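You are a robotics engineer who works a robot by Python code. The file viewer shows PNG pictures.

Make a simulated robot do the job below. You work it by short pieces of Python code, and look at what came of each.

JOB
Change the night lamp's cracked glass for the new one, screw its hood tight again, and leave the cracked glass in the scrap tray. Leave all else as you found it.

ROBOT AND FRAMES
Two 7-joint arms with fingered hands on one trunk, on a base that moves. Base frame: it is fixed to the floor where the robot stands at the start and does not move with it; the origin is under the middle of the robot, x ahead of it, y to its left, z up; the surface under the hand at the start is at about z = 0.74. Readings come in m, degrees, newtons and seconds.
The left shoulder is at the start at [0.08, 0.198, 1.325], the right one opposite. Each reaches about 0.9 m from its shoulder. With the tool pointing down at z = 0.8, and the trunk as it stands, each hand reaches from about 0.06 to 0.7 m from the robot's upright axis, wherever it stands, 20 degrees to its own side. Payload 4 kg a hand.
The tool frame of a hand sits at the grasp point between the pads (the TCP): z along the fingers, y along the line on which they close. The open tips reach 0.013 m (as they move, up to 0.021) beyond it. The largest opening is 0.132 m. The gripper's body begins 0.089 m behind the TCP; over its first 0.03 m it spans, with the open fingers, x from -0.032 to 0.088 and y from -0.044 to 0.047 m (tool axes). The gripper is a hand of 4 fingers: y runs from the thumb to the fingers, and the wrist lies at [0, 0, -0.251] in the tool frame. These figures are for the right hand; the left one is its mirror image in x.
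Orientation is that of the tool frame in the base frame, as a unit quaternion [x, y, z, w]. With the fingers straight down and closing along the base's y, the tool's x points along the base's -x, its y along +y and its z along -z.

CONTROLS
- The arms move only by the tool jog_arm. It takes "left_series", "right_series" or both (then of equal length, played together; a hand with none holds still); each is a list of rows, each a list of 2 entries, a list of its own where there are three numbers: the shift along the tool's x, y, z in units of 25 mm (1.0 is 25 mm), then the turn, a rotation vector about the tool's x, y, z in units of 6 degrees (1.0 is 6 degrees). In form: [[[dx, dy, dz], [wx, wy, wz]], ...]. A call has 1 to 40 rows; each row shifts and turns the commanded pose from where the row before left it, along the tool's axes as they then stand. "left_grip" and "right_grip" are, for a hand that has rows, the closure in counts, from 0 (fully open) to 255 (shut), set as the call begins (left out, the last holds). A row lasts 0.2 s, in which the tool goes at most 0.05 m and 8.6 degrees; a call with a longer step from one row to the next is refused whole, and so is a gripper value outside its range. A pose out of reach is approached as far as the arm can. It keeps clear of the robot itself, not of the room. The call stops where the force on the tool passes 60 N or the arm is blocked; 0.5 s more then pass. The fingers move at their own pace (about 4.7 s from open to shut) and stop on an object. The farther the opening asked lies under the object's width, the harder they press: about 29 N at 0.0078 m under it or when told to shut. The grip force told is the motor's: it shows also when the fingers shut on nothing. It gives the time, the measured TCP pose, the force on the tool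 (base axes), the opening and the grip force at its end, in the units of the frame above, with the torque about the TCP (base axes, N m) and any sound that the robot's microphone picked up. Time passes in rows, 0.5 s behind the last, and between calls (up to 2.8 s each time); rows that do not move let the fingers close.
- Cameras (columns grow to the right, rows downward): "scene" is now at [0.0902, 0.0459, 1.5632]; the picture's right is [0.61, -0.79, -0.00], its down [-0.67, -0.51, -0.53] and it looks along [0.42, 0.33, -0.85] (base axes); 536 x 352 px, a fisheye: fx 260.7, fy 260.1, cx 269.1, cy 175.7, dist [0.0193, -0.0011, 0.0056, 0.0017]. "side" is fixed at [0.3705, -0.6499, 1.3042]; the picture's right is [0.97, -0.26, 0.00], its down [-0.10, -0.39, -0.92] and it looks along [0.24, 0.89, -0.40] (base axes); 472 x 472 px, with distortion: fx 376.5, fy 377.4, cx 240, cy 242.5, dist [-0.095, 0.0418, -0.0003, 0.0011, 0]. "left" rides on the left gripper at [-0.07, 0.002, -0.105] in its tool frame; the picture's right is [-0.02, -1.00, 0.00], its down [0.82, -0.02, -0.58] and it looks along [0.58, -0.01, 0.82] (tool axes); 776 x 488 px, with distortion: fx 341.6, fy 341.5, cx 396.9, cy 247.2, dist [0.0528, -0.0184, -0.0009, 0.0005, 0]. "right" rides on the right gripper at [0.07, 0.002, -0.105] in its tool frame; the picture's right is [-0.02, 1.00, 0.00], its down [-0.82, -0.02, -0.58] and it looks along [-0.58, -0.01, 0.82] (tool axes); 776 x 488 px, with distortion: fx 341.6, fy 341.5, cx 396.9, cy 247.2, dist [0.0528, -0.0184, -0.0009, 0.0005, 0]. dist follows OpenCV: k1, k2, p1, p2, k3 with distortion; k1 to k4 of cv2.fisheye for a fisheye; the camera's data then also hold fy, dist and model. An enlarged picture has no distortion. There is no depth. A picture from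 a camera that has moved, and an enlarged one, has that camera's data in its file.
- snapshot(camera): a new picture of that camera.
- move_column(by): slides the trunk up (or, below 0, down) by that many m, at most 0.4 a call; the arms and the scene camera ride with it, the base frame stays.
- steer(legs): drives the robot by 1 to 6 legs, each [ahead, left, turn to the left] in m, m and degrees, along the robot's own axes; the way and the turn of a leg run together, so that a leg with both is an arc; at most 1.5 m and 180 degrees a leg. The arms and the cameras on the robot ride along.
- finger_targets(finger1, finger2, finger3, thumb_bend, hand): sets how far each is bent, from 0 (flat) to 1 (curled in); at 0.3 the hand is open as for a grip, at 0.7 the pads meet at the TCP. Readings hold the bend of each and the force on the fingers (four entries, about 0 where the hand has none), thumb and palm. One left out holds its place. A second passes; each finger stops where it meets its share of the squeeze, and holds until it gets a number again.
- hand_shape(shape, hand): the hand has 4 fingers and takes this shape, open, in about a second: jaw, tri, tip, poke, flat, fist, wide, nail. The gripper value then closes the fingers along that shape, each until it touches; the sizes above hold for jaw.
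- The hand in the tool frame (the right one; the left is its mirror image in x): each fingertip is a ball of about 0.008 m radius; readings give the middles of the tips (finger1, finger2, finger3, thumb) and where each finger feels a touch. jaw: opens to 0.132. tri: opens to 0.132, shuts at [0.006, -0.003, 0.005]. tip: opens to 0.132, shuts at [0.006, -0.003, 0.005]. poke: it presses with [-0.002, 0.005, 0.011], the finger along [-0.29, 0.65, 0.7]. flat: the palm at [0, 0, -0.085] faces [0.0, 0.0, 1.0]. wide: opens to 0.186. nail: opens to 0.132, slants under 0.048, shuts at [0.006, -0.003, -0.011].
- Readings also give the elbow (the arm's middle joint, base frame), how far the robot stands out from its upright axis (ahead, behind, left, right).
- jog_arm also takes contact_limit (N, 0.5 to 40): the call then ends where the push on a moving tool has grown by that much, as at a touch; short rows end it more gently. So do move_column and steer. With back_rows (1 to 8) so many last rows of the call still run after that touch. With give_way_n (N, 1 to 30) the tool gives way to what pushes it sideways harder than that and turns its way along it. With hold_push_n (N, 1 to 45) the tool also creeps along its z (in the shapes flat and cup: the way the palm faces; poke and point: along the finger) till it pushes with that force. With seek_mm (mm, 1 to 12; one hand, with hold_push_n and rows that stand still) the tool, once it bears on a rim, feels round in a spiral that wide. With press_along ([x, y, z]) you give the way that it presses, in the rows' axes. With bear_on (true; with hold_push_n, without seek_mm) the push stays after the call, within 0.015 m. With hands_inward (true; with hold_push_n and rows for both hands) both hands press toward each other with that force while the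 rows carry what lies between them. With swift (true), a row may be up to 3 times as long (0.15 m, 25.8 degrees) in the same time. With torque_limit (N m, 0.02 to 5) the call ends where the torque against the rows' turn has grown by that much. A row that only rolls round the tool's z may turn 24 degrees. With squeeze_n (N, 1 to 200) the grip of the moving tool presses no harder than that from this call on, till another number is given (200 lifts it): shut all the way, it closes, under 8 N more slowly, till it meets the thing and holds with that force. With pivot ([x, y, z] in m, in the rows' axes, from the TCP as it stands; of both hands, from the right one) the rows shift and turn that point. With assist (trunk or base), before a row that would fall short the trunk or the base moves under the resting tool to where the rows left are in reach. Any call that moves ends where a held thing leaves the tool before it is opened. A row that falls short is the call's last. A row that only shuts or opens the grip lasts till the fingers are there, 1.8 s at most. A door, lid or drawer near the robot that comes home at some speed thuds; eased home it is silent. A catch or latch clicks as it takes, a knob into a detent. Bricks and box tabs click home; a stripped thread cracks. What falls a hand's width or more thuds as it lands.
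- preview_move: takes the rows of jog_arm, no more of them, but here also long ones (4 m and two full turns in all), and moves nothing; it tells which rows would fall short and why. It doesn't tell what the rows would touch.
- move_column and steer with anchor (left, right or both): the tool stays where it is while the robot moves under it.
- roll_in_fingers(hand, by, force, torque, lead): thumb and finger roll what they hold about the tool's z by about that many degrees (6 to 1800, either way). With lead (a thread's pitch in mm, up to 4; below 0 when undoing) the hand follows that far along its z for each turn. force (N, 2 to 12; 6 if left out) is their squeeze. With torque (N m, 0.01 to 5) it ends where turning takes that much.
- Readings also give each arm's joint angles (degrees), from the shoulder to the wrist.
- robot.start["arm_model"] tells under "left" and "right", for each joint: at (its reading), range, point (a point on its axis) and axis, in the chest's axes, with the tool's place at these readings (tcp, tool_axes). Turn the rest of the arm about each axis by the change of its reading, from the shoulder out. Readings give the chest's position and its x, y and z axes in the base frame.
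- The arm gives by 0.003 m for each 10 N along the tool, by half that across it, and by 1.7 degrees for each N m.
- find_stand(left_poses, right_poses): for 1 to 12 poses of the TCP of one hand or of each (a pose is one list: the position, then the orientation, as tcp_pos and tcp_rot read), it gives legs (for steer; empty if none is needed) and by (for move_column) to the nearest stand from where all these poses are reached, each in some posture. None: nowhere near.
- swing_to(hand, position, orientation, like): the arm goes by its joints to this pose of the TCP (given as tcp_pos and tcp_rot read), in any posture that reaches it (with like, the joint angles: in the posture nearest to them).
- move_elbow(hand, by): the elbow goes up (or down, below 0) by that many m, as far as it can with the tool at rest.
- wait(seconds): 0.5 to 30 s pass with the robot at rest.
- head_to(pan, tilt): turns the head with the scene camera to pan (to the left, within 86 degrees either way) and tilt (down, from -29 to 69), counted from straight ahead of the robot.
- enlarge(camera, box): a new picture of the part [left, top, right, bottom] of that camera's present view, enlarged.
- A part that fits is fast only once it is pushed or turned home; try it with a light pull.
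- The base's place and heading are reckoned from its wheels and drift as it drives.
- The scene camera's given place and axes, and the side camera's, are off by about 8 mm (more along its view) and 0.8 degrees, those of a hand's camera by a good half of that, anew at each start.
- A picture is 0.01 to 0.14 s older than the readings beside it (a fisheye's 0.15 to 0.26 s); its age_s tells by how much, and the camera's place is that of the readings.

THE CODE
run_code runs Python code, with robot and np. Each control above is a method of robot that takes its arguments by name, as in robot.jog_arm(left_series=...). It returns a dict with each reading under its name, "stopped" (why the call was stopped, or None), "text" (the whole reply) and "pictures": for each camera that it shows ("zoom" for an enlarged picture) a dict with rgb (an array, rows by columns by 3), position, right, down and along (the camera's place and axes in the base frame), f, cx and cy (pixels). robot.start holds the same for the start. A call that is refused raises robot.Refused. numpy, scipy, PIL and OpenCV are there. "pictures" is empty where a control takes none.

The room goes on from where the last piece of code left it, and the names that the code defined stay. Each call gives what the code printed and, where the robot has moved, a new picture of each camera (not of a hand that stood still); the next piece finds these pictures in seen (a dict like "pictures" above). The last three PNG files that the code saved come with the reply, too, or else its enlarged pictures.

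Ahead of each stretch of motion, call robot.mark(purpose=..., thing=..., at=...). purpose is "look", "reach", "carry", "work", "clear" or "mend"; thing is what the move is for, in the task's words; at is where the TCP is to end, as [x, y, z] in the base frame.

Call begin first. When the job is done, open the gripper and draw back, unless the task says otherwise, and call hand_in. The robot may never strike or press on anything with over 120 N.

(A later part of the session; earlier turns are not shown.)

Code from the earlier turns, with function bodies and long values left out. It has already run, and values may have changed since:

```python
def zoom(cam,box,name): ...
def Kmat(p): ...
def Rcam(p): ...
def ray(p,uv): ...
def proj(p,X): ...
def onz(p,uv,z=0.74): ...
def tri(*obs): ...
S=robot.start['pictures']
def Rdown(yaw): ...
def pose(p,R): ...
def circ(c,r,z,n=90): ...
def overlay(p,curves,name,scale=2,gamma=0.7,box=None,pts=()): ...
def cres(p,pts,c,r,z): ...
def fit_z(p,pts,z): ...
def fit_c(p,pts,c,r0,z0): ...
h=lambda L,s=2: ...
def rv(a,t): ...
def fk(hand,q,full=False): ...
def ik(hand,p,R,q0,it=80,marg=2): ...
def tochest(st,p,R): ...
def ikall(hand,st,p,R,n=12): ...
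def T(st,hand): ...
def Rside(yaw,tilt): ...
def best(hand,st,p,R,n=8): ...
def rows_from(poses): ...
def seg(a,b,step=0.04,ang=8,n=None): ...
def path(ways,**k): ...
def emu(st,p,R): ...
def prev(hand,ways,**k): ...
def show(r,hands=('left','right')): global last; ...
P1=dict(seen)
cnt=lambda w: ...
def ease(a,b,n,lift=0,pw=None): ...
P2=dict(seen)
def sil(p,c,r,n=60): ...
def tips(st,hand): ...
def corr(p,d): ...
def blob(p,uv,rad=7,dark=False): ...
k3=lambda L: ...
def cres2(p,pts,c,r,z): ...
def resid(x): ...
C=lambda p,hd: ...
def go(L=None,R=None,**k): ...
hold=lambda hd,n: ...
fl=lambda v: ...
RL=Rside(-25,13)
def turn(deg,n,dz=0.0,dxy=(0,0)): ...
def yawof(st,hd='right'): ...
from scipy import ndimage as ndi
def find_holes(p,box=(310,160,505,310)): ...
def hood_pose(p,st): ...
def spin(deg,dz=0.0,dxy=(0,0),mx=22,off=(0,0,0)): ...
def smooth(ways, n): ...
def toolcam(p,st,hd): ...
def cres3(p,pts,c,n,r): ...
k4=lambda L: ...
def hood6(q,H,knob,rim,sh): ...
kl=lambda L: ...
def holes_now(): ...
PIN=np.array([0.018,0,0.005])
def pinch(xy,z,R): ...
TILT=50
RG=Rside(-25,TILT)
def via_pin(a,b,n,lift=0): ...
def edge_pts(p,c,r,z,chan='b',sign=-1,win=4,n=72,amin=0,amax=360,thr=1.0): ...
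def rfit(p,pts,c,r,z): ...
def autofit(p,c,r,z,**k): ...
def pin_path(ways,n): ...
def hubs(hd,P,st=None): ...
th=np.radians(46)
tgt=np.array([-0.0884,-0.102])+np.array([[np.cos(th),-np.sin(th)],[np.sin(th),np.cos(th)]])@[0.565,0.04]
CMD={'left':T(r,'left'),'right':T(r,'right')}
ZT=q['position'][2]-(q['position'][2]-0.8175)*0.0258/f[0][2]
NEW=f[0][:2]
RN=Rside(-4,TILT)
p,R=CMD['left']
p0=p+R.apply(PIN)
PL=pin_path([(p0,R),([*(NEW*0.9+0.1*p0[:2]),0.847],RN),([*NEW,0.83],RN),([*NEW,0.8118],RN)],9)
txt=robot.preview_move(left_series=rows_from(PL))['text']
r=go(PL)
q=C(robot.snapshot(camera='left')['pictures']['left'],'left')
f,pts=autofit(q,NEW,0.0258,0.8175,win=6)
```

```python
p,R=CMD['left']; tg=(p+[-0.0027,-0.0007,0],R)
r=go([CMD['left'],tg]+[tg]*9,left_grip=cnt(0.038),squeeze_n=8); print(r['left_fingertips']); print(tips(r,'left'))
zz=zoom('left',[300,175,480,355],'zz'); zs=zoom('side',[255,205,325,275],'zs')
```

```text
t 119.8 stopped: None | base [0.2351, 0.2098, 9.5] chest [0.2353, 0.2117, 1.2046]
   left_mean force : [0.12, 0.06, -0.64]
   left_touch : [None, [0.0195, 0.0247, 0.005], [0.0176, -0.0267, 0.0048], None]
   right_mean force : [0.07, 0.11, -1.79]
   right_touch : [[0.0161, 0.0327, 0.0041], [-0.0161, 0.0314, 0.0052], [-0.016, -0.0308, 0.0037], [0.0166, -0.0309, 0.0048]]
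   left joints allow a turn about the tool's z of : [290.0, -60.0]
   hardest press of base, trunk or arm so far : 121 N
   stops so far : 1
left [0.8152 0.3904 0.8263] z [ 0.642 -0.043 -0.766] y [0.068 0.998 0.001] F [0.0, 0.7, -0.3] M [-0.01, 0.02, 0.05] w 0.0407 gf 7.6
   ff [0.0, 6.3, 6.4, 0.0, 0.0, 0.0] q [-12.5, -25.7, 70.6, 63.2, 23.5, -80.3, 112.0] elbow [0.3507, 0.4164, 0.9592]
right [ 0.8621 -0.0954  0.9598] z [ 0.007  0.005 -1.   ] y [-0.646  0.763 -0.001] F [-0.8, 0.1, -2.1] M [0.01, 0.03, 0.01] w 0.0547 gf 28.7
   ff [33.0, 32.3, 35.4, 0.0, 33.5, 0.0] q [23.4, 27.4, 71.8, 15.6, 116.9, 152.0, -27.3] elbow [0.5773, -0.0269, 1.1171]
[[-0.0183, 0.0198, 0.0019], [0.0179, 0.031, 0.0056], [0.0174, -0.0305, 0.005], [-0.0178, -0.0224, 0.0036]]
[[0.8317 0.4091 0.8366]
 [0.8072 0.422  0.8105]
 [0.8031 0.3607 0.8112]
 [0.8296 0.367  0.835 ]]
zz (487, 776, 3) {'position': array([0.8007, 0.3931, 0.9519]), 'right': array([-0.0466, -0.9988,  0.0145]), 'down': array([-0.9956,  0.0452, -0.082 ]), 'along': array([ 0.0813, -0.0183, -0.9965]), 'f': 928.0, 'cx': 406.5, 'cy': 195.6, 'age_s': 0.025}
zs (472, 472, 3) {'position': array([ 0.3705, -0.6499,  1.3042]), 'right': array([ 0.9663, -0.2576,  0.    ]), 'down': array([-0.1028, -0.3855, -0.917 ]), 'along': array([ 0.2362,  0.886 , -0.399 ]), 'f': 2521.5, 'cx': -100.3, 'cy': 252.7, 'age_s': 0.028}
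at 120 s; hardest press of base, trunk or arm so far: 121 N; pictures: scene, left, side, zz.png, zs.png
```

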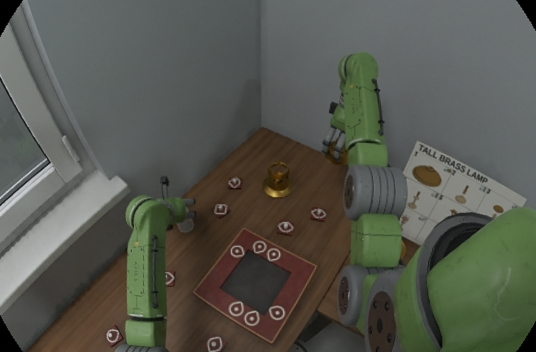

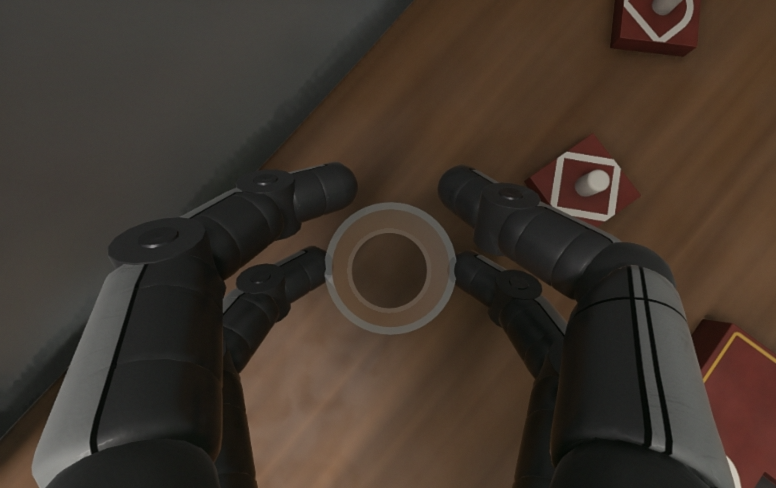

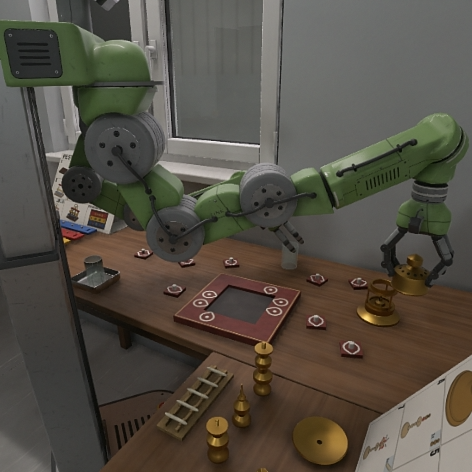

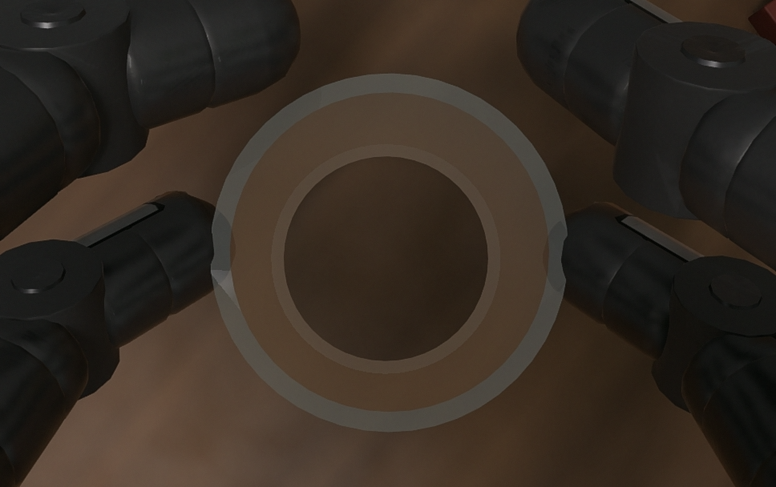

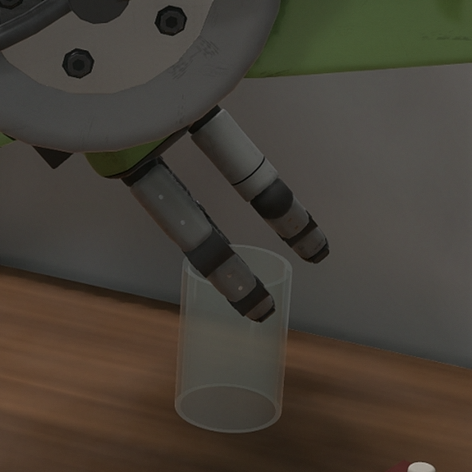

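```python
ZZ17=zz; r17=last
L2=np.array([0.929,0.0645])
p,R=CMD['left']; p0=p+R.apply(PIN)
PL=pin_path([(p0,R),(p0+[0,-0.003,0.03],R),([0.825,0.33,0.895],Rside(-9,TILT)),([0.885,0.18,0.925],Rside(-19,TILT)),([*L2,0.915],RG)],18); hubs('left',PL)
txt=robot.preview_move(left_series=rows_from(PL))['text']; print(txt); assert 'every row' in txt
robot.mark(purpose='carry',thing='new glass',at=fl(pinch(L2,0.845,RG)[0]))
r=go(PL); print(tips(r,'left')[1:3].mean(0))
zz=zoom('left',[300,175,480,355],'zz'); w16=zoom('scene',[250,140,310,200],'w16'); w15=zoom('side',[330,222,440,332],'w15')
```

```text
0 [-12. -26.  71.  63.  24. -80. 112.] 0.0 [ 0.0075  0.2131 -0.1508]
2 [-13. -26.  74.  64.  25. -85. 114.] 0.0 [ 0.0073  0.2136 -0.1506]
4 [-16. -23.  77.  61.  27. -91. 116.] 0.0 [ 0.0174  0.2145 -0.155 ]
6 [-20. -15.  77.  56.  27. -93. 119.] 0.0 [ 0.0372  0.2127 -0.1616]
8 [-24.  -8.  75.  50.  27. -93. 120.] 0.0 [ 0.0593  0.2064 -0.1663]
10 [-28.   2.  71.  44.  26. -92. 120.] 0.0 [ 0.0841  0.1947 -0.1676]
12 [-32.  12.  65.  38.  24. -89. 119.] 0.0 [ 0.1086  0.1791 -0.1642]
14 [-35.  22.  57.  32.  22. -85. 119.] 0.0 [ 0.1317  0.1606 -0.1551]
16 [-38.  34.  47.  25.  19. -78. 117.] 0.0001 [ 0.1543  0.139  -0.1383]
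18 [-39.  42.  40.  22.  17. -74. 116.] 0.0 [ 0.1657  0.127  -0.1255]
every row is in reach
left fingertips at the last pose, as now bent (base frame): [[0.961, 0.073, 0.941], [0.943, 0.093, 0.915], [0.917, 0.037, 0.916], [0.944, 0.033, 0.94]]
t 123.9 stopped: None | base [0.2351, 0.2098, 9.5] chest [0.2367, 0.2103, 1.205]
   left_touch : [None, [0.019, 0.0247, 0.0052], [0.0184, -0.0261, 0.0051], None]
   right_touch : [[0.0151, 0.0328, 0.0038], [-0.0157, 0.0325, 0.0049], [-0.0163, -0.0308, 0.0042], [0.0163, -0.0309, 0.0051]]
   left joints allow a turn about the tool's z of : [290.0, -60.0]
   hardest press of base, trunk or arm so far : 121 N
   stops so far : 1
left [0.9393 0.061  0.9299] z [ 0.583 -0.272 -0.766] y [ 0.419  0.908 -0.003] F [-0.1, 0.1, -0.9] M [-0.03, -0.04, 0.01] w 0.0407 gf 8.0
   ff [0.0, 6.3, 6.4, 0.0, 0.0, 0.0] q [-39.2, 40.9, 41.2, 20.9, 17.3, -74.2, 116.1] elbow [0.5231, 0.2817, 1.0898]
right [ 0.8622 -0.0955  0.9598] z [ 0.007  0.005 -1.   ] y [-0.646  0.763 -0.001] F [0.6, -1.0, -1.6] M [-0.04, 0.01, 0.02] w 0.0546 gf 29.1
   ff [32.9, 32.2, 35.4, 0.0, 33.5, 0.1] q [23.4, 27.1, 72.3, 15.5, 116.8, 152.1, -27.4] elbow [0.5748, -0.0268, 1.1211]
[0.9302 0.0654 0.9145]
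zz (487, 776, 3) {'position': array([0.9272, 0.0692, 1.0552]), 'right': array([-0.3995, -0.9165,  0.019 ]), 'down': array([-0.9142,  0.3968, -0.0821]), 'along': array([ 0.0677, -0.0501, -0.9965]), 'f': 928.0, 'cx': 406.5, 'cy': 195.6, 'age_s': 0.033}
w16 (536, 536, 3) {'position': array([0.3518, 0.2023, 1.4566]), 'right': array([-0.1478, -0.989 , -0.0009]), 'down': array([-0.7379,  0.1109, -0.6658]), 'along': array([ 0.6585, -0.0977, -0.7462]), 'f': 1999.5, 'cx': 182.5, 'cy': 312.6, 'age_s': 0.251}
w15 (472, 472, 3) {'position': array([ 0.3705, -0.6499,  1.3042]), 'right': array([ 0.9663, -0.2576,  0.    ]), 'down': array([-0.1028, -0.3855, -0.917 ]), 'along': array([ 0.2362,  0.886 , -0.399 ]), 'f': 1544.0, 'cx': -371.0, 'cy': 90.5, 'age_s': 0.036}
at 124 s; hardest press of base, trunk or arm so far: 121 N; pictures: scene, left, side, zz.png, w16.png, w15.png
```

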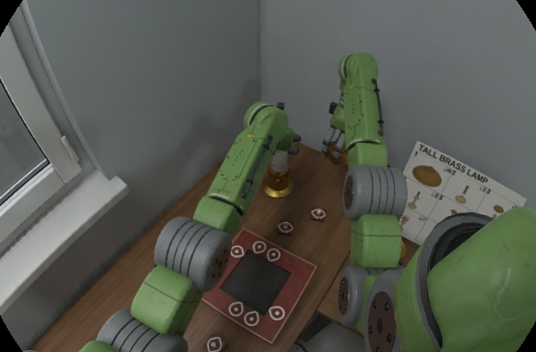

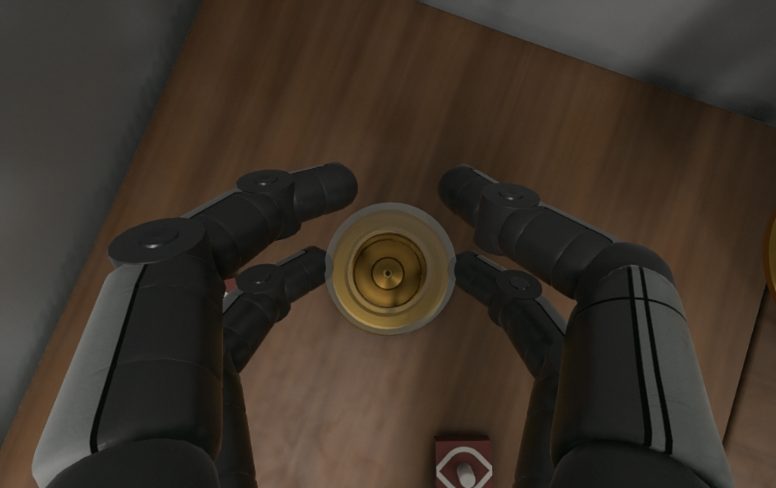

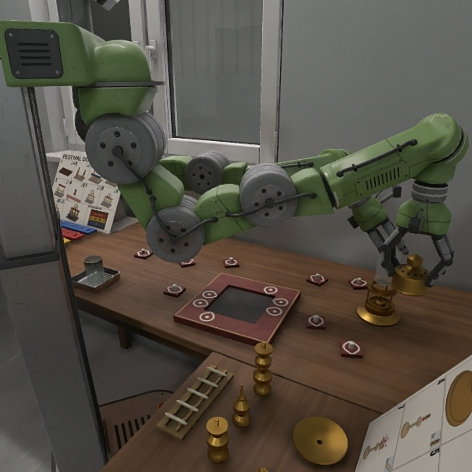

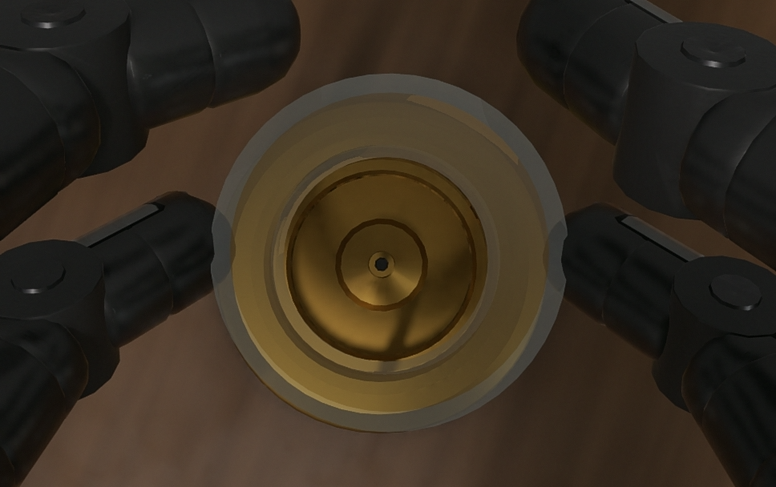

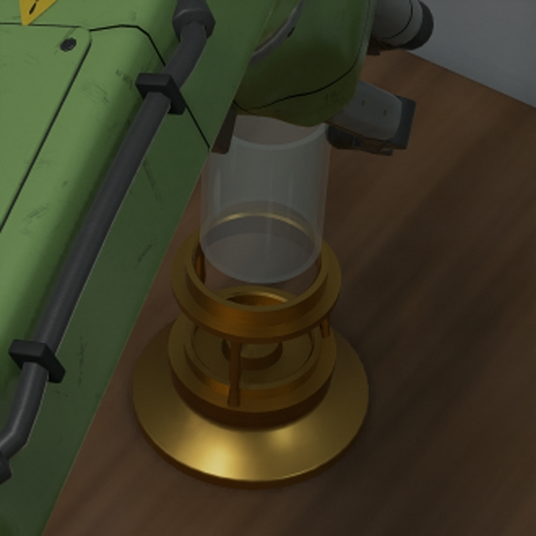

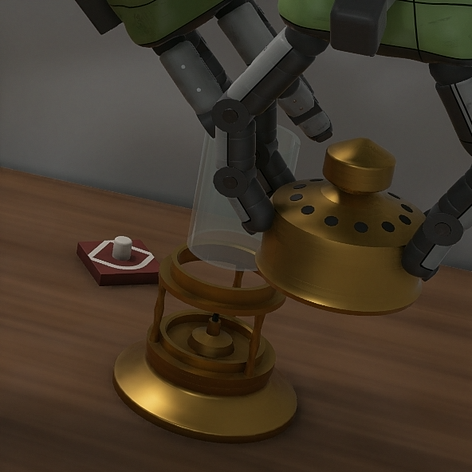

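```python
def align(zz,st,verbose=True):
    q=C(zz,'left'); pz=tips(st,'left')[1:3].mean(0)[2]; zt=pz+0.0057; zb=zt-0.0765
    top,_=autofit(q,onz(q,(389.5,252.5),zt),0.0258,zt,chan='grey',win=4,thr=0.3)
    bot,pb=autofit(q,onz(q,(386,258.5),zb),0.0232,zb,chan='b',sign=1,win=4)
    g=zz['rgb'].astype(float); m=ndi.gaussian_filter((g[:,:,0]-g[:,:,2]),2.0)[235:290,360:410]; iy,ix=np.unravel_index(m.argmin(),m.shape)
    w=np.clip(m.min()+8-m,0,None); cy,cx=ndi.center_of_mass(w); wick=onz(q,(cx+360,cy+235),0.80)
    print('top',top,'bot',bot,'zb',round(zb,4),'wick',(round(cx+360,1),round(cy+235,1)),wick)
    return top[0][:2],bot[0][:2],wick[:2]
t_,b_,w_=align(zz,last); print(w_-b_,t_-b_)
q=C(zz,'left')
f,pts=autofit(q,w_,0.0275,0.832,chan='l',sign=1,win=3,amin=60,amax=230,thr=0.3); print('neck inner',f)
overlay(zz,[circ(w_,0.0275,0.832),circ(w_,0.031,0.832),circ(w_,0.0375,0.822)],'o1',scale=2.5,box=[200,60,580,440],gamma=0.6)
```

```text
top (array([0.9281, 0.0647, 0.026 ]), 2e-05, 69) bot (array([0.9284, 0.0654, 0.0231]), 4e-05, 69) zb 0.8437 wick (np.float64(381.2), np.float64(263.6)) [0.9281 0.0669 0.8   ]
[-0.0003  0.0015] [-0.0002 -0.0007]
neck inner (array([0.928 , 0.0669, 0.0281]), 2e-05, 67)
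at 124 s; hardest press of base, trunk or arm so far: 121 N; pictures: o1.png
```

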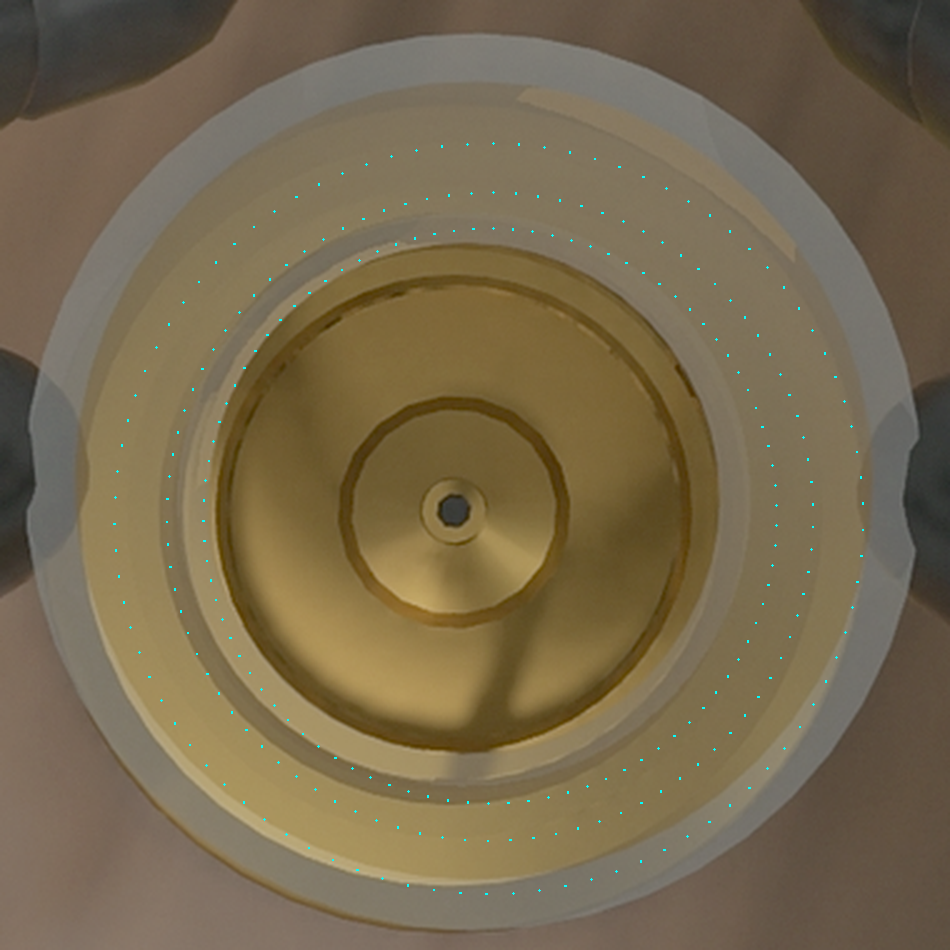

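```python
p,R=CMD['left']; d=np.array([-0.0002,0.0014,0])
PL=[CMD['left']]+[(p+d*min(1,z/0.005)+[0,0,-z],R) for z in [0.0025,0.005,0.0075,0.01,0.012,0.014,0.017,0.021,0.026,0.031,0.036,0.041,0.046,0.051,0.055,0.058]]
r=go(PL,contact_limit=2.2); print(tips(r,'left')[1:3].mean(0))
zz=zoom('left',[300,175,480,355],'zz'); w15=zoom('side',[330,222,440,332],'w15')
t_,b_,w_=align(zz,last); print(w_-b_,t_-b_)
```

```text
t 128.5 stopped: None | base [0.2351, 0.2098, 9.5] chest [0.2367, 0.2103, 1.205]
   left_touch : [None, [0.0183, 0.0248, 0.0054], [0.017, -0.0253, 0.005], None]
   right_touch : [[0.0162, 0.0332, 0.0048], [-0.0161, 0.0322, 0.0055], [-0.0157, -0.0307, 0.0038], [0.0169, -0.0308, 0.0051]]
   left joints allow a turn about the tool's z of : [280.0, -60.0]
   hardest press of base, trunk or arm so far : 121 N
   stops so far : 1
left [0.9389 0.0619 0.8728] z [ 0.583 -0.272 -0.766] y [ 0.419  0.908 -0.003] F [-0.4, 0.0, -1.5] M [-0.03, 0.0, -0.02] w 0.0407 gf 8.2
   ff [0.0, 6.4, 6.4, 0.0, 0.1, 0.0] q [-39.1, 39.3, 36.1, 21.3, 14.5, -66.3, 113.8] elbow [0.5195, 0.2833, 1.0696]
right [ 0.8623 -0.0955  0.9597] z [ 0.007  0.005 -1.   ] y [-0.646  0.763 -0.001] F [0.6, 0.7, -1.8] M [-0.02, -0.02, 0.0] w 0.0546 gf 29.1
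   ff [32.7, 32.3, 35.2, 0.0, 33.4, 0.0] q [23.4, 27.2, 72.2, 15.5, 116.8, 152.1, -27.4] elbow [0.5751, -0.0285, 1.1194]
[0.9298 0.0663 0.8574]
zz (487, 776, 3) {'position': array([0.9261, 0.0691, 0.9978]), 'right': array([-0.3989, -0.9168,  0.0183]), 'down': array([-0.9145,  0.3962, -0.0817]), 'along': array([ 0.0677, -0.0493, -0.9965]), 'f': 928.0, 'cx': 406.5, 'cy': 195.6, 'age_s': 0.035}
w15 (472, 472, 3) {'position': array([ 0.3705, -0.6499,  1.3042]), 'right': array([ 0.9663, -0.2576,  0.    ]), 'down': array([-0.1028, -0.3855, -0.917 ]), 'along': array([ 0.2362,  0.886 , -0.399 ]), 'f': 1544.0, 'cx': -371.0, 'cy': 90.5, 'age_s': 0.038}
top (array([0.927 , 0.0647, 0.0259]), 2e-05, 70) bot (array([0.9268, 0.0657, 0.0231]), 0.0, 72) zb 0.7866 wick (np.float64(383.8), np.float64(256.2)) [0.9275 0.0657 0.8   ]
[0.0008 0.    ] [ 0.0002 -0.001 ]
at 129 s; hardest press of base, trunk or arm so far: 121 N; pictures: scene, left, side, zz.png, w15.png
```

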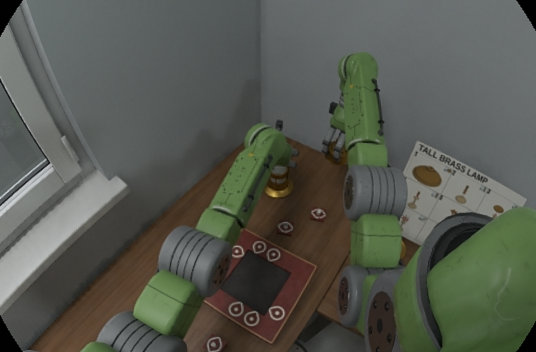

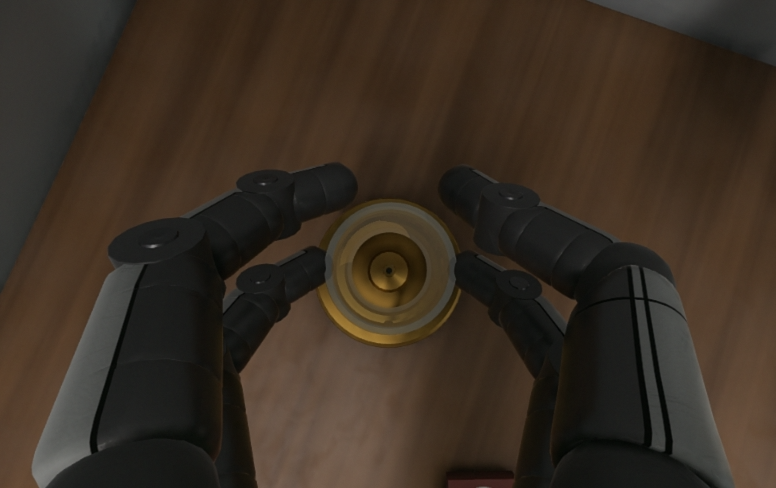

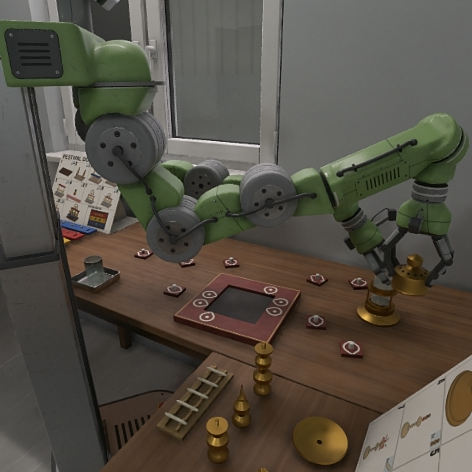

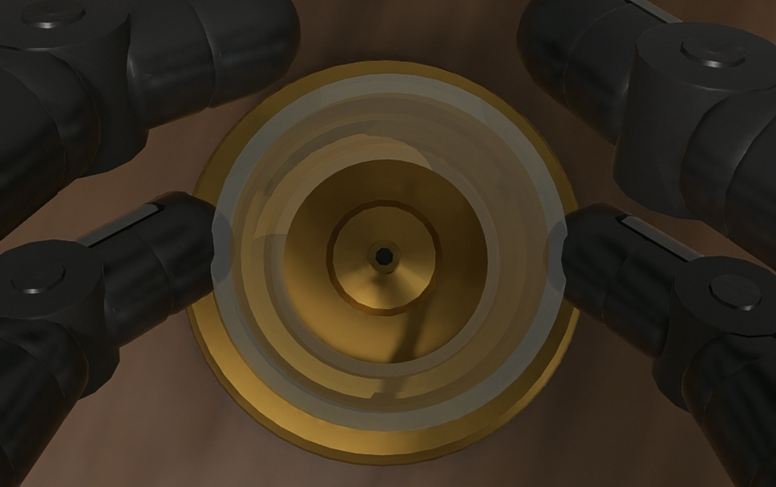

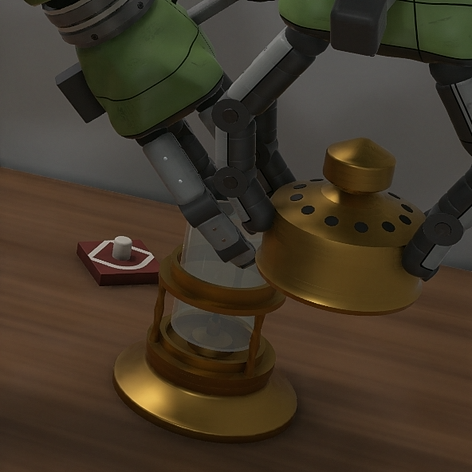

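```python
p,R=CMD['left']; d=np.array([0.0004,0.0003,0])
PL=[CMD['left']]+[(p+d*min(1,z/0.004)+[0,0,-z],R) for z in [0.002,0.004,0.006,0.008,0.0095,0.011,0.0122,0.0134,0.0146,0.0158,0.017]]
r=go(PL,contact_limit=2.2); print(tips(r,'left')[1:3].mean(0))
zz=zoom('left',[300,175,480,355],'zz'); w15=zoom('side',[340,252,420,332],'w15'); w16=zoom('scene',[255,150,303,198],'w16')
t_,b_,w_=align(zz,last); print(w_-b_,t_-b_)
```

```text
t 131.3 stopped: stopped in row 11 (left hand): the force on the tool changed by as much as was asked; the commanded pose now lies on the row's line, as far along as the tool got | base [0.2351, 0.2098, 9.5] chest [0.2365, 0.2103, 1.205]
   left_touch : [None, [0.0192, 0.0249, 0.0047], [0.0184, -0.0264, 0.0048], None]
   right_touch : [[0.0159, 0.0335, 0.0035], [-0.0164, 0.0314, 0.0052], [-0.0153, -0.0317, 0.0032], [0.017, -0.0305, 0.0047]]
   left joints allow a turn about the tool's z of : [280.0, -60.0]
   hardest press of base, trunk or arm so far : 121 N
   stops so far : 1
   stopped in row 11 (left hand) : the force on the tool changed by as much as was asked; the commanded pose now lies on the row's line, as far along as the tool got
left [0.9393 0.063  0.8611] z [ 0.583 -0.271 -0.766] y [ 0.417  0.909 -0.004] F [0.4, -0.2, 2.0] M [-0.01, 0.0, -0.02] w 0.0408 gf 8.2
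   ff [0.1, 6.6, 6.6, 0.0, 0.0, 0.1] q [-39.0, 39.8, 34.3, 20.9, 13.9, -64.3, 113.2] elbow [0.5197, 0.2818, 1.0648]
right [ 0.8623 -0.0956  0.9598] z [ 0.007  0.005 -1.   ] y [-0.646  0.763 -0.001] F [0.8, 0.1, -1.6] M [0.0, -0.03, 0.0] w 0.0546 gf 28.4
   ff [32.8, 32.3, 35.4, 0.0, 33.4, 0.0] q [23.4, 27.2, 72.2, 15.5, 116.8, 152.1, -27.4] elbow [0.5751, -0.0285, 1.1194]
[0.9302 0.0674 0.8457]
zz (487, 776, 3) {'position': array([0.9278, 0.0716, 0.9859]), 'right': array([-0.4013, -0.9157,  0.0215]), 'down': array([-0.9136,  0.3985, -0.0811]), 'along': array([ 0.0656, -0.0522, -0.9965]), 'f': 928.0, 'cx': 406.5, 'cy': 195.6, 'age_s': 0.031}
w15 (472, 472, 3) {'position': array([ 0.3705, -0.6499,  1.3042]), 'right': array([ 0.9663, -0.2576,  0.    ]), 'down': array([-0.1028, -0.3855, -0.917 ]), 'along': array([ 0.2362,  0.886 , -0.399 ]), 'f': 2123.0, 'cx': -567.2, 'cy': -48.9, 'age_s': 0.034}
w16 (536, 536, 3) {'position': array([0.3516, 0.2024, 1.4566]), 'right': array([-0.1479, -0.989 , -0.0009]), 'down': array([-0.7378,  0.1109, -0.6659]), 'along': array([ 0.6587, -0.0978, -0.7461]), 'f': 1999.5, 'cx': 190.8, 'cy': 281.0, 'age_s': 0.248}
top (array([0.9285, 0.0669, 0.0259]), 2e-05, 70) bot (array([0.9287, 0.0669, 0.0231]), 4e-05, 65) zb 0.7749 wick (np.float64(388.9), np.float64(258.5)) [0.9278 0.067  0.8   ]
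[-0.0008  0.0001] [-0.0002 -0.0001]
at 131 s; hardest press of base, trunk or arm so far: 121 N; pictures: scene, left, side, zz.png, w15.png, w16.png
```

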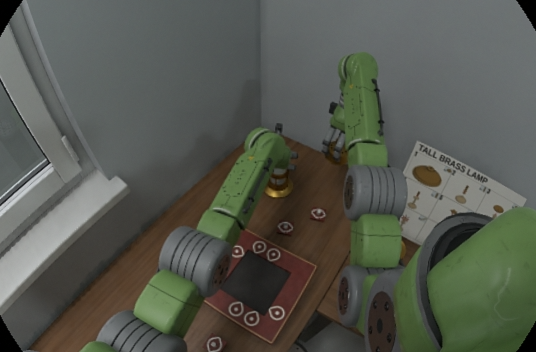

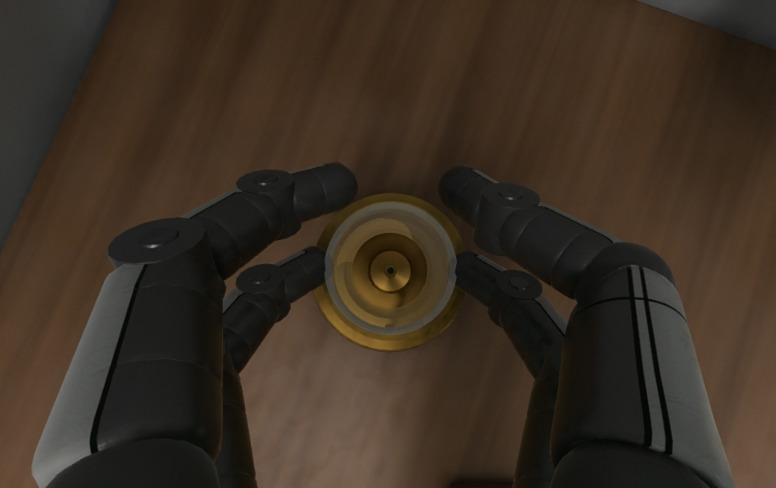

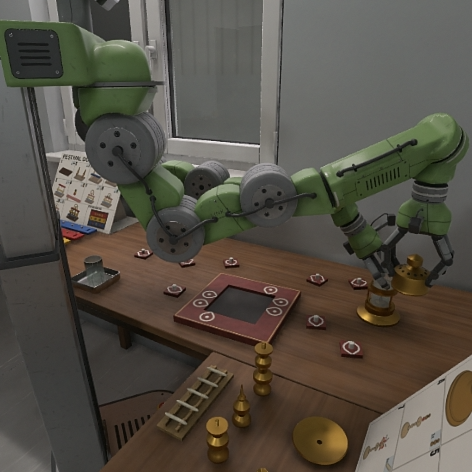

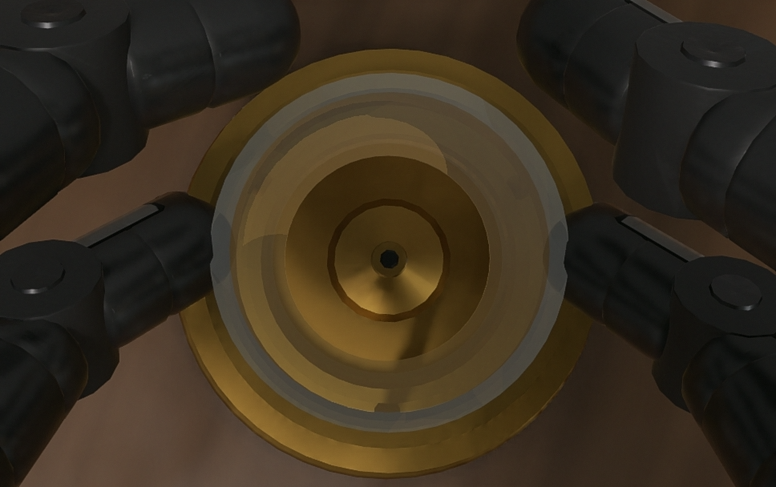

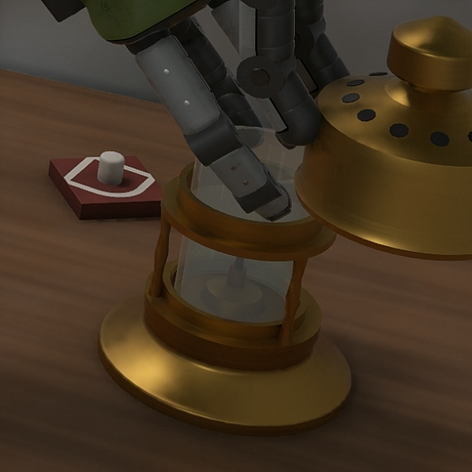

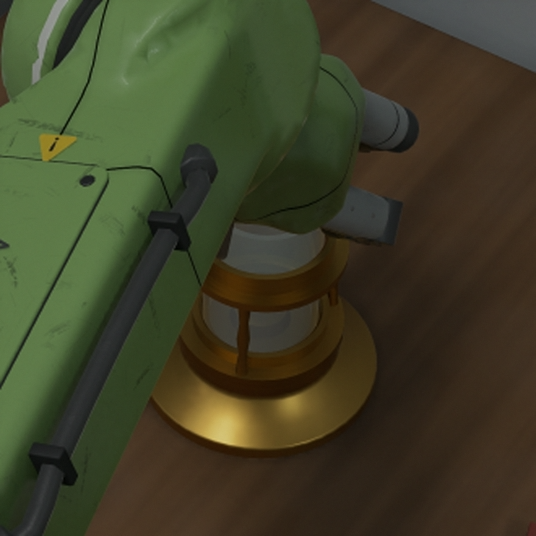

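```python
robot.mark(purpose='clear',thing='new glass',at=fl(CMD['left'][0]))
r=go(hold('left',1),left_grip=cnt(0.092),squeeze_n=200); print(r['left_fingertips'])
gL=np.array([0.9262,0.0698,0.7885])
PL=via_pin(CMD['left'],(gL,RL),9); hubs('left',PL)
txt=robot.preview_move(left_series=rows_from(PL))['text']; print(txt)
assert 'every row' in txt and max(r['left_finger forces'])<1 and min(abs(t[1]) for t in r['left_fingertips'])>0.049
robot.mark(purpose='reach',thing="night lamp's foot",at=fl(gL))
r=go(PL); print(tips(r,'left'))
```

```text
t 132.8 stopped: None | base [0.2351, 0.2098, 9.5] chest [0.2367, 0.2103, 1.2051]
   left_mean force : [0.03, -0.18, 0.51]
   right_mean force : [0.0, 0.11, -1.73]
   right_touch : [[0.0159, 0.033, 0.0043], [-0.016, 0.0324, 0.0056], [-0.0163, -0.0308, 0.0042], [0.0166, -0.0312, 0.0049]]
   left joints allow a turn about the tool's z of : [280.0, -60.0]
   hardest press of base, trunk or arm so far : 121 N
   stops so far : 1
left [0.9393 0.063  0.8606] z [ 0.583 -0.27  -0.766] y [ 0.418  0.908 -0.002] F [-0.2, 0.4, -0.3] M [-0.02, 0.04, -0.01] w 0.0896 gf 0.0
   ff [0.0, 0.0, 0.0, 0.1, 0.1, 0.1] q [-39.0, 39.7, 34.3, 20.9, 13.9, -64.2, 113.2] elbow [0.5197, 0.2818, 1.0648]
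right [ 0.8623 -0.0955  0.9597] z [ 0.007  0.005 -1.   ] y [-0.646  0.763 -0.001] F [-0.1, -0.2, -1.9] M [-0.02, 0.01, -0.01] w 0.0546 gf 29.5
   ff [32.9, 32.4, 35.3, 0.0, 33.4, 0.0] q [23.4, 27.2, 72.2, 15.5, 116.8, 152.1, -27.4] elbow [0.5751, -0.0285, 1.1194]
[[-0.0177, 0.0553, 0.0047], [0.0177, 0.0537, 0.0048], [0.018, -0.0551, 0.0049], [-0.0177, -0.0536, 0.0047]]
0 [-39.  40.  34.  21.  14. -64. 113.] 0.0 [ 0.1627  0.1302 -0.1292]
2 [-39.  32.  37.  26.  11. -58. 112.] 0.0 [ 0.149   0.1409 -0.1418]
4 [-39.  23.  36.  34.   5. -43. 109.] 0.0001 [ 0.1291  0.1567 -0.1549]
6 [-39.  19.  30.  38.  -6. -24. 110.] 0.0003 [ 0.1206  0.1634 -0.159 ]
8 [-40.  23.  12.  47. -34. -10. 129.] 0.0002 [ 0.1309  0.1547 -0.1538]
9 [-40.  28.  -0.  53. -47.  -8. 141.] 0.0002 [ 0.141   0.1463 -0.1474]
every row is in reach
left fingertips at the last pose, as now bent (base frame): [[0.958, 0.115, 0.803], [0.95, 0.118, 0.768], [0.903, 0.019, 0.768], [0.911, 0.017, 0.803]]
t 135.1 stopped: None | base [0.2351, 0.2098, 9.5] chest [0.2364, 0.2104, 1.2051]
   right_touch : [[0.016, 0.0329, 0.0036], [-0.0162, 0.0322, 0.0047], [-0.0162, -0.0315, 0.0039], [0.0169, -0.0308, 0.0039]]
   left joints allow a turn about the tool's z of : [360.0, -30.0]
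   hardest press of base, trunk or arm so far : 121 N
   stops so far : 1
left [0.9259 0.0697 0.7873] z [ 0.883 -0.411 -0.225] y [0.423 0.906 0.002] F [0.0, -1.1, 1.5] M [-0.01, 0.03, 0.01] w 0.0896 gf 0.1
   ff [0.0, 0.1, 0.0, 0.0, 0.1, 0.0] q [-39.6, 28.8, -0.2, 52.8, -46.7, -7.4, 141.3] elbow [0.4461, 0.3248, 0.9256]
right [ 0.8623 -0.0956  0.9598] z [ 0.007  0.005 -1.   ] y [-0.646  0.763 -0.001] F [1.0, -0.2, -2.2] M [-0.03, 0.01, -0.01] w 0.0546 gf 28.9
   ff [32.9, 32.3, 35.3, 0.1, 33.4, 0.0] q [23.4, 27.2, 72.1, 15.5, 116.8, 152.1, -27.3] elbow [0.5751, -0.0285, 1.1194]
[[0.957  0.1162 0.8036]
 [0.9492 0.1181 0.7691]
 [0.9033 0.0195 0.7686]
 [0.911  0.0175 0.8034]]
at 135 s; hardest press of base, trunk or arm so far: 121 N; pictures: scene, left, side
```

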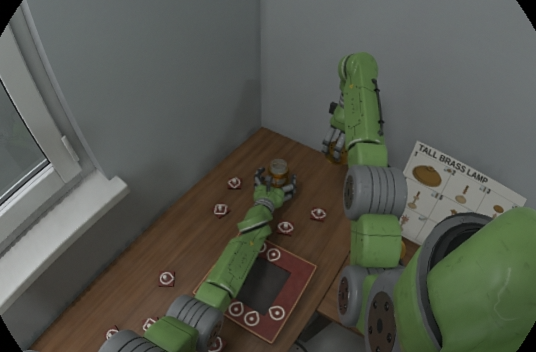

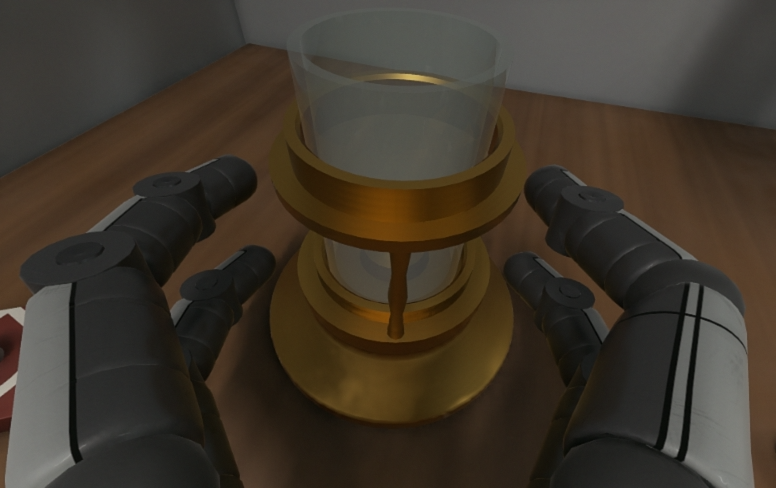

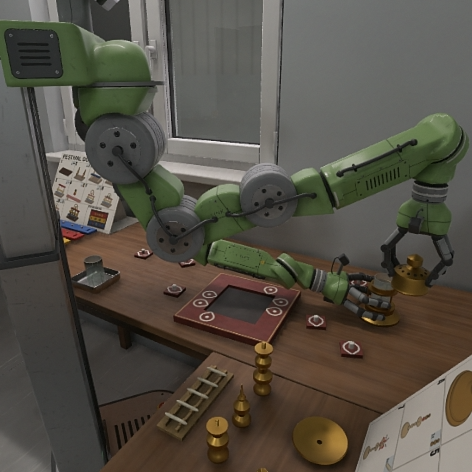

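```python
p,R=CMD['left']; tg=(p+[-0.0008,-0.0016,0],R)
RH=Rdown(42); hov=np.array([0.9296,0.0645,0.892])
PR=smooth([CMD['right'],([0.915,0.03,0.935],RH),(hov+[0,0,0.012],RH),(hov,RH)],12)
PL=[CMD['left']]+[tg]*12
txt=robot.preview_move(left_series=rows_from(PL),right_series=rows_from(PR))['text']; print(txt); assert 'every row' in txt
robot.mark(purpose='carry',thing="night lamp's hood",at=[0.9296,0.0645,0.86])
r=go(PL,PR,left_grip=cnt(0.056)); print(r['left_fingertips'])
w17=zoom('side',[335,232,435,332],'w17'); w18=zoom('scene',[250,140,310,200],'w18')
```

```text
every row is in reach
left fingertips at the last pose, as now bent (base frame): [[0.957, 0.114, 0.803], [0.949, 0.116, 0.768], [0.903, 0.018, 0.768], [0.91, 0.015, 0.803]]
right fingertips at the last pose, as now bent (base frame): [[0.893, 0.078, 0.887], [0.92, 0.102, 0.887], [0.967, 0.05, 0.888], [0.939, 0.025, 0.887]]
t 137.5 stopped: stopped in row 10 (left hand): the held thing left the tool; the commanded pose is now the measured one | base [0.2351, 0.2098, 9.5] chest [0.2369, 0.2117, 1.205]
   left_touch : [[-0.0178, 0.0252, 0.0044], [0.0181, 0.0373, 0.0053], [0.0185, -0.0364, 0.0049], [-0.0187, -0.0259, 0.0032]]
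   right_touch : [[0.0159, 0.0328, 0.0049], [-0.0164, 0.0317, 0.005], [-0.0162, -0.031, 0.0043], [0.017, -0.0309, 0.0048]]
   left joints allow a turn about the tool's z of : [360.0, -30.0]
   right joints allow a turn about the tool's z of : [190.0, -170.0]
   hardest press of base, trunk or arm so far : 121 N
   stops so far : 1
   stopped in row 10 (left hand) : the held thing left the tool; the commanded pose is now the measured one
left [0.9249 0.0693 0.7857] z [ 0.883 -0.411 -0.228] y [0.423 0.906 0.001] F [1.6, 1.3, -0.5] M [-0.04, 0.0, -0.03] w 0.0556 gf 7.8
   ff [10.1, 13.9, 13.7, 0.0, 8.3, 0.0] q [-40.0, 29.3, -1.6, 53.6, -48.4, -7.7, 143.2] elbow [0.4452, 0.3247, 0.927]
right [0.9276 0.0587 0.9127] z [-0.001  0.002 -1.   ] y [-0.672  0.741  0.002] F [-0.5, 0.5, -0.8] M [-0.01, 0.0, 0.03] w 0.0546 gf 29.0
   ff [32.9, 32.4, 35.2, 0.0, 33.4, 0.0] q [6.8, 41.7, 41.8, 26.5, 124.6, 142.0, -4.8] elbow [0.6279, 0.0436, 1.0968]
[[-0.0181, 0.0297, 0.0044], [0.0175, 0.0424, 0.0052], [0.0178, -0.0425, 0.0052], [-0.0177, -0.0328, 0.0034]]
w17 (472, 472, 3) {'position': array([ 0.3705, -0.6499,  1.3042]), 'right': array([ 0.9663, -0.2576,  0.    ]), 'down': array([-0.1028, -0.3855, -0.917 ]), 'along': array([ 0.2362,  0.886 , -0.399 ]), 'f': 1697.0, 'cx': -430.4, 'cy': 53.3, 'age_s': 0.028}
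w18 (536, 536, 3) {'position': array([0.3524, 0.204 , 1.4566]), 'right': array([-0.1478, -0.989 ,  0.0003]), 'down': array([-0.7381,  0.1101, -0.6656]), 'along': array([ 0.6583, -0.0986, -0.7463]), 'f': 1999.5, 'cx': 182.5, 'cy': 312.6, 'age_s': 0.242}
at 138 s; hardest press of base, trunk or arm so far: 121 N; pictures: scene, right, left, side, w17.png, w18.png
```

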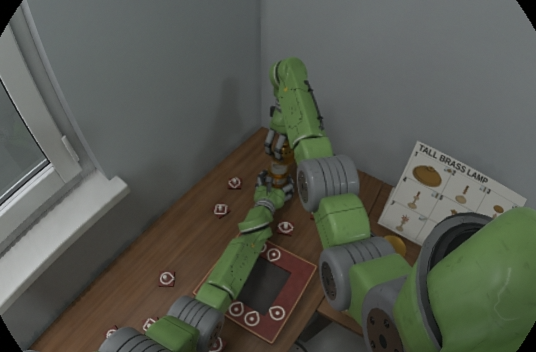

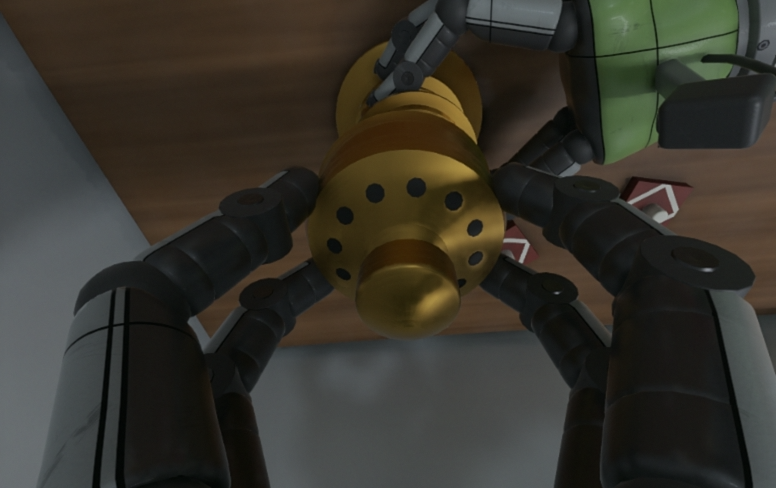

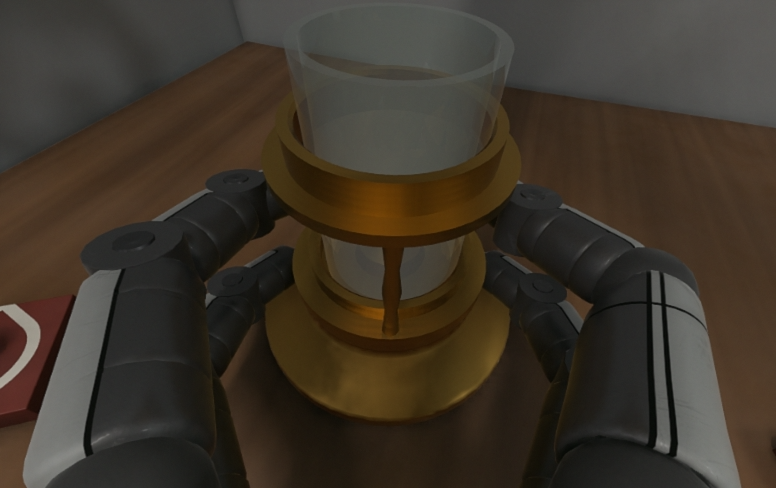

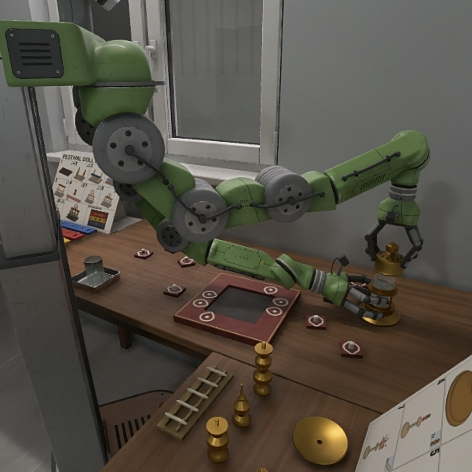

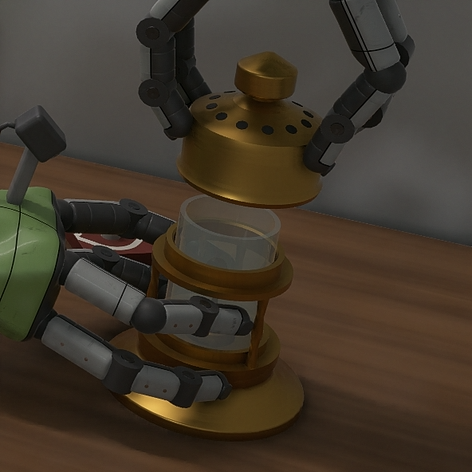

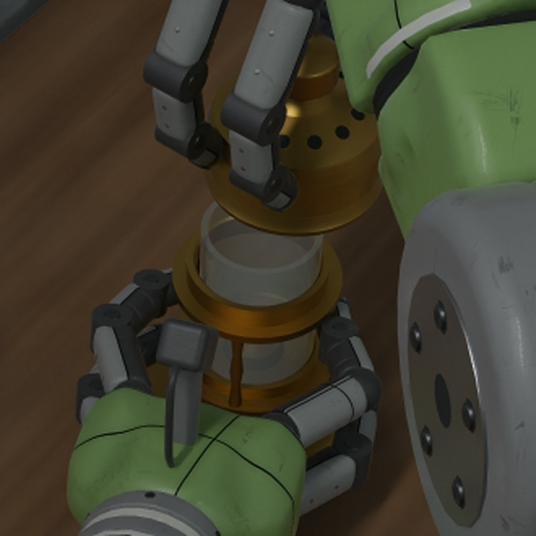

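```python
print(last['left_bend'])
robot.mark(purpose='mend',thing="night lamp's foot",at=fl(CMD['left'][0]))
r=robot.finger_targets(finger1=0.49,thumb_bend=0.5,hand='left'); show(r); print(r['left_fingertips'],r['left_bend'])
s=robot.snapshot(camera='left'); PL2=s['pictures']['left']; overlay(PL2,[],'o1',scale=3,box=[240,0,550,430])
```

```text
[0.57, 0.49, 0.5, 0.54]
t 138.8 stopped: None | base [0.2351, 0.2098, 9.5] chest [0.2366, 0.2112, 1.2049]
   left_mean force : [0.44, 0.49, 0.0]
   left_touch : [None, [0.0186, 0.0388, 0.0049], [0.018, -0.0363, 0.005], None]
   right_mean force : [0.15, -0.07, -1.87]
   right_touch : [[0.0161, 0.0333, 0.0044], [-0.0167, 0.0316, 0.0051], [-0.016, -0.031, 0.0038], [0.0166, -0.0312, 0.0047]]
   hardest press of base, trunk or arm so far : 121 N
   stops so far : 1
left [0.9246 0.0691 0.7858] z [ 0.883 -0.411 -0.225] y [0.423 0.906 0.002] F [0.0, -0.3, 0.0] M [-0.01, -0.02, 0.03] w 0.0656 gf 7.6
   ff [0.0, 7.8, 7.4, 0.1, 0.1, 0.0] q [-40.0, 29.3, -1.7, 53.7, -48.6, -7.8, 143.3] elbow [0.4452, 0.3247, 0.927]
right [0.9271 0.0586 0.9126] z [-0.001  0.002 -1.   ] y [-0.67   0.742  0.002] F [1.1, 0.4, -3.0] M [0.0, 0.02, -0.02] w 0.0547 gf 29.1
   ff [33.0, 32.3, 35.4, 0.0, 33.4, 0.1] q [6.8, 41.5, 42.0, 26.6, 124.7, 142.0, -4.7] elbow [0.6238, 0.0466, 1.0953]
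[[-0.0174, 0.0424, 0.0038], [0.0187, 0.0429, 0.0054], [0.0178, -0.0425, 0.0052], [-0.018, -0.0386, 0.0041]] [0.5, 0.49, 0.5, 0.5]
at 139 s; hardest press of base, trunk or arm so far: 121 N; pictures: scene, left, side, o1.png
```

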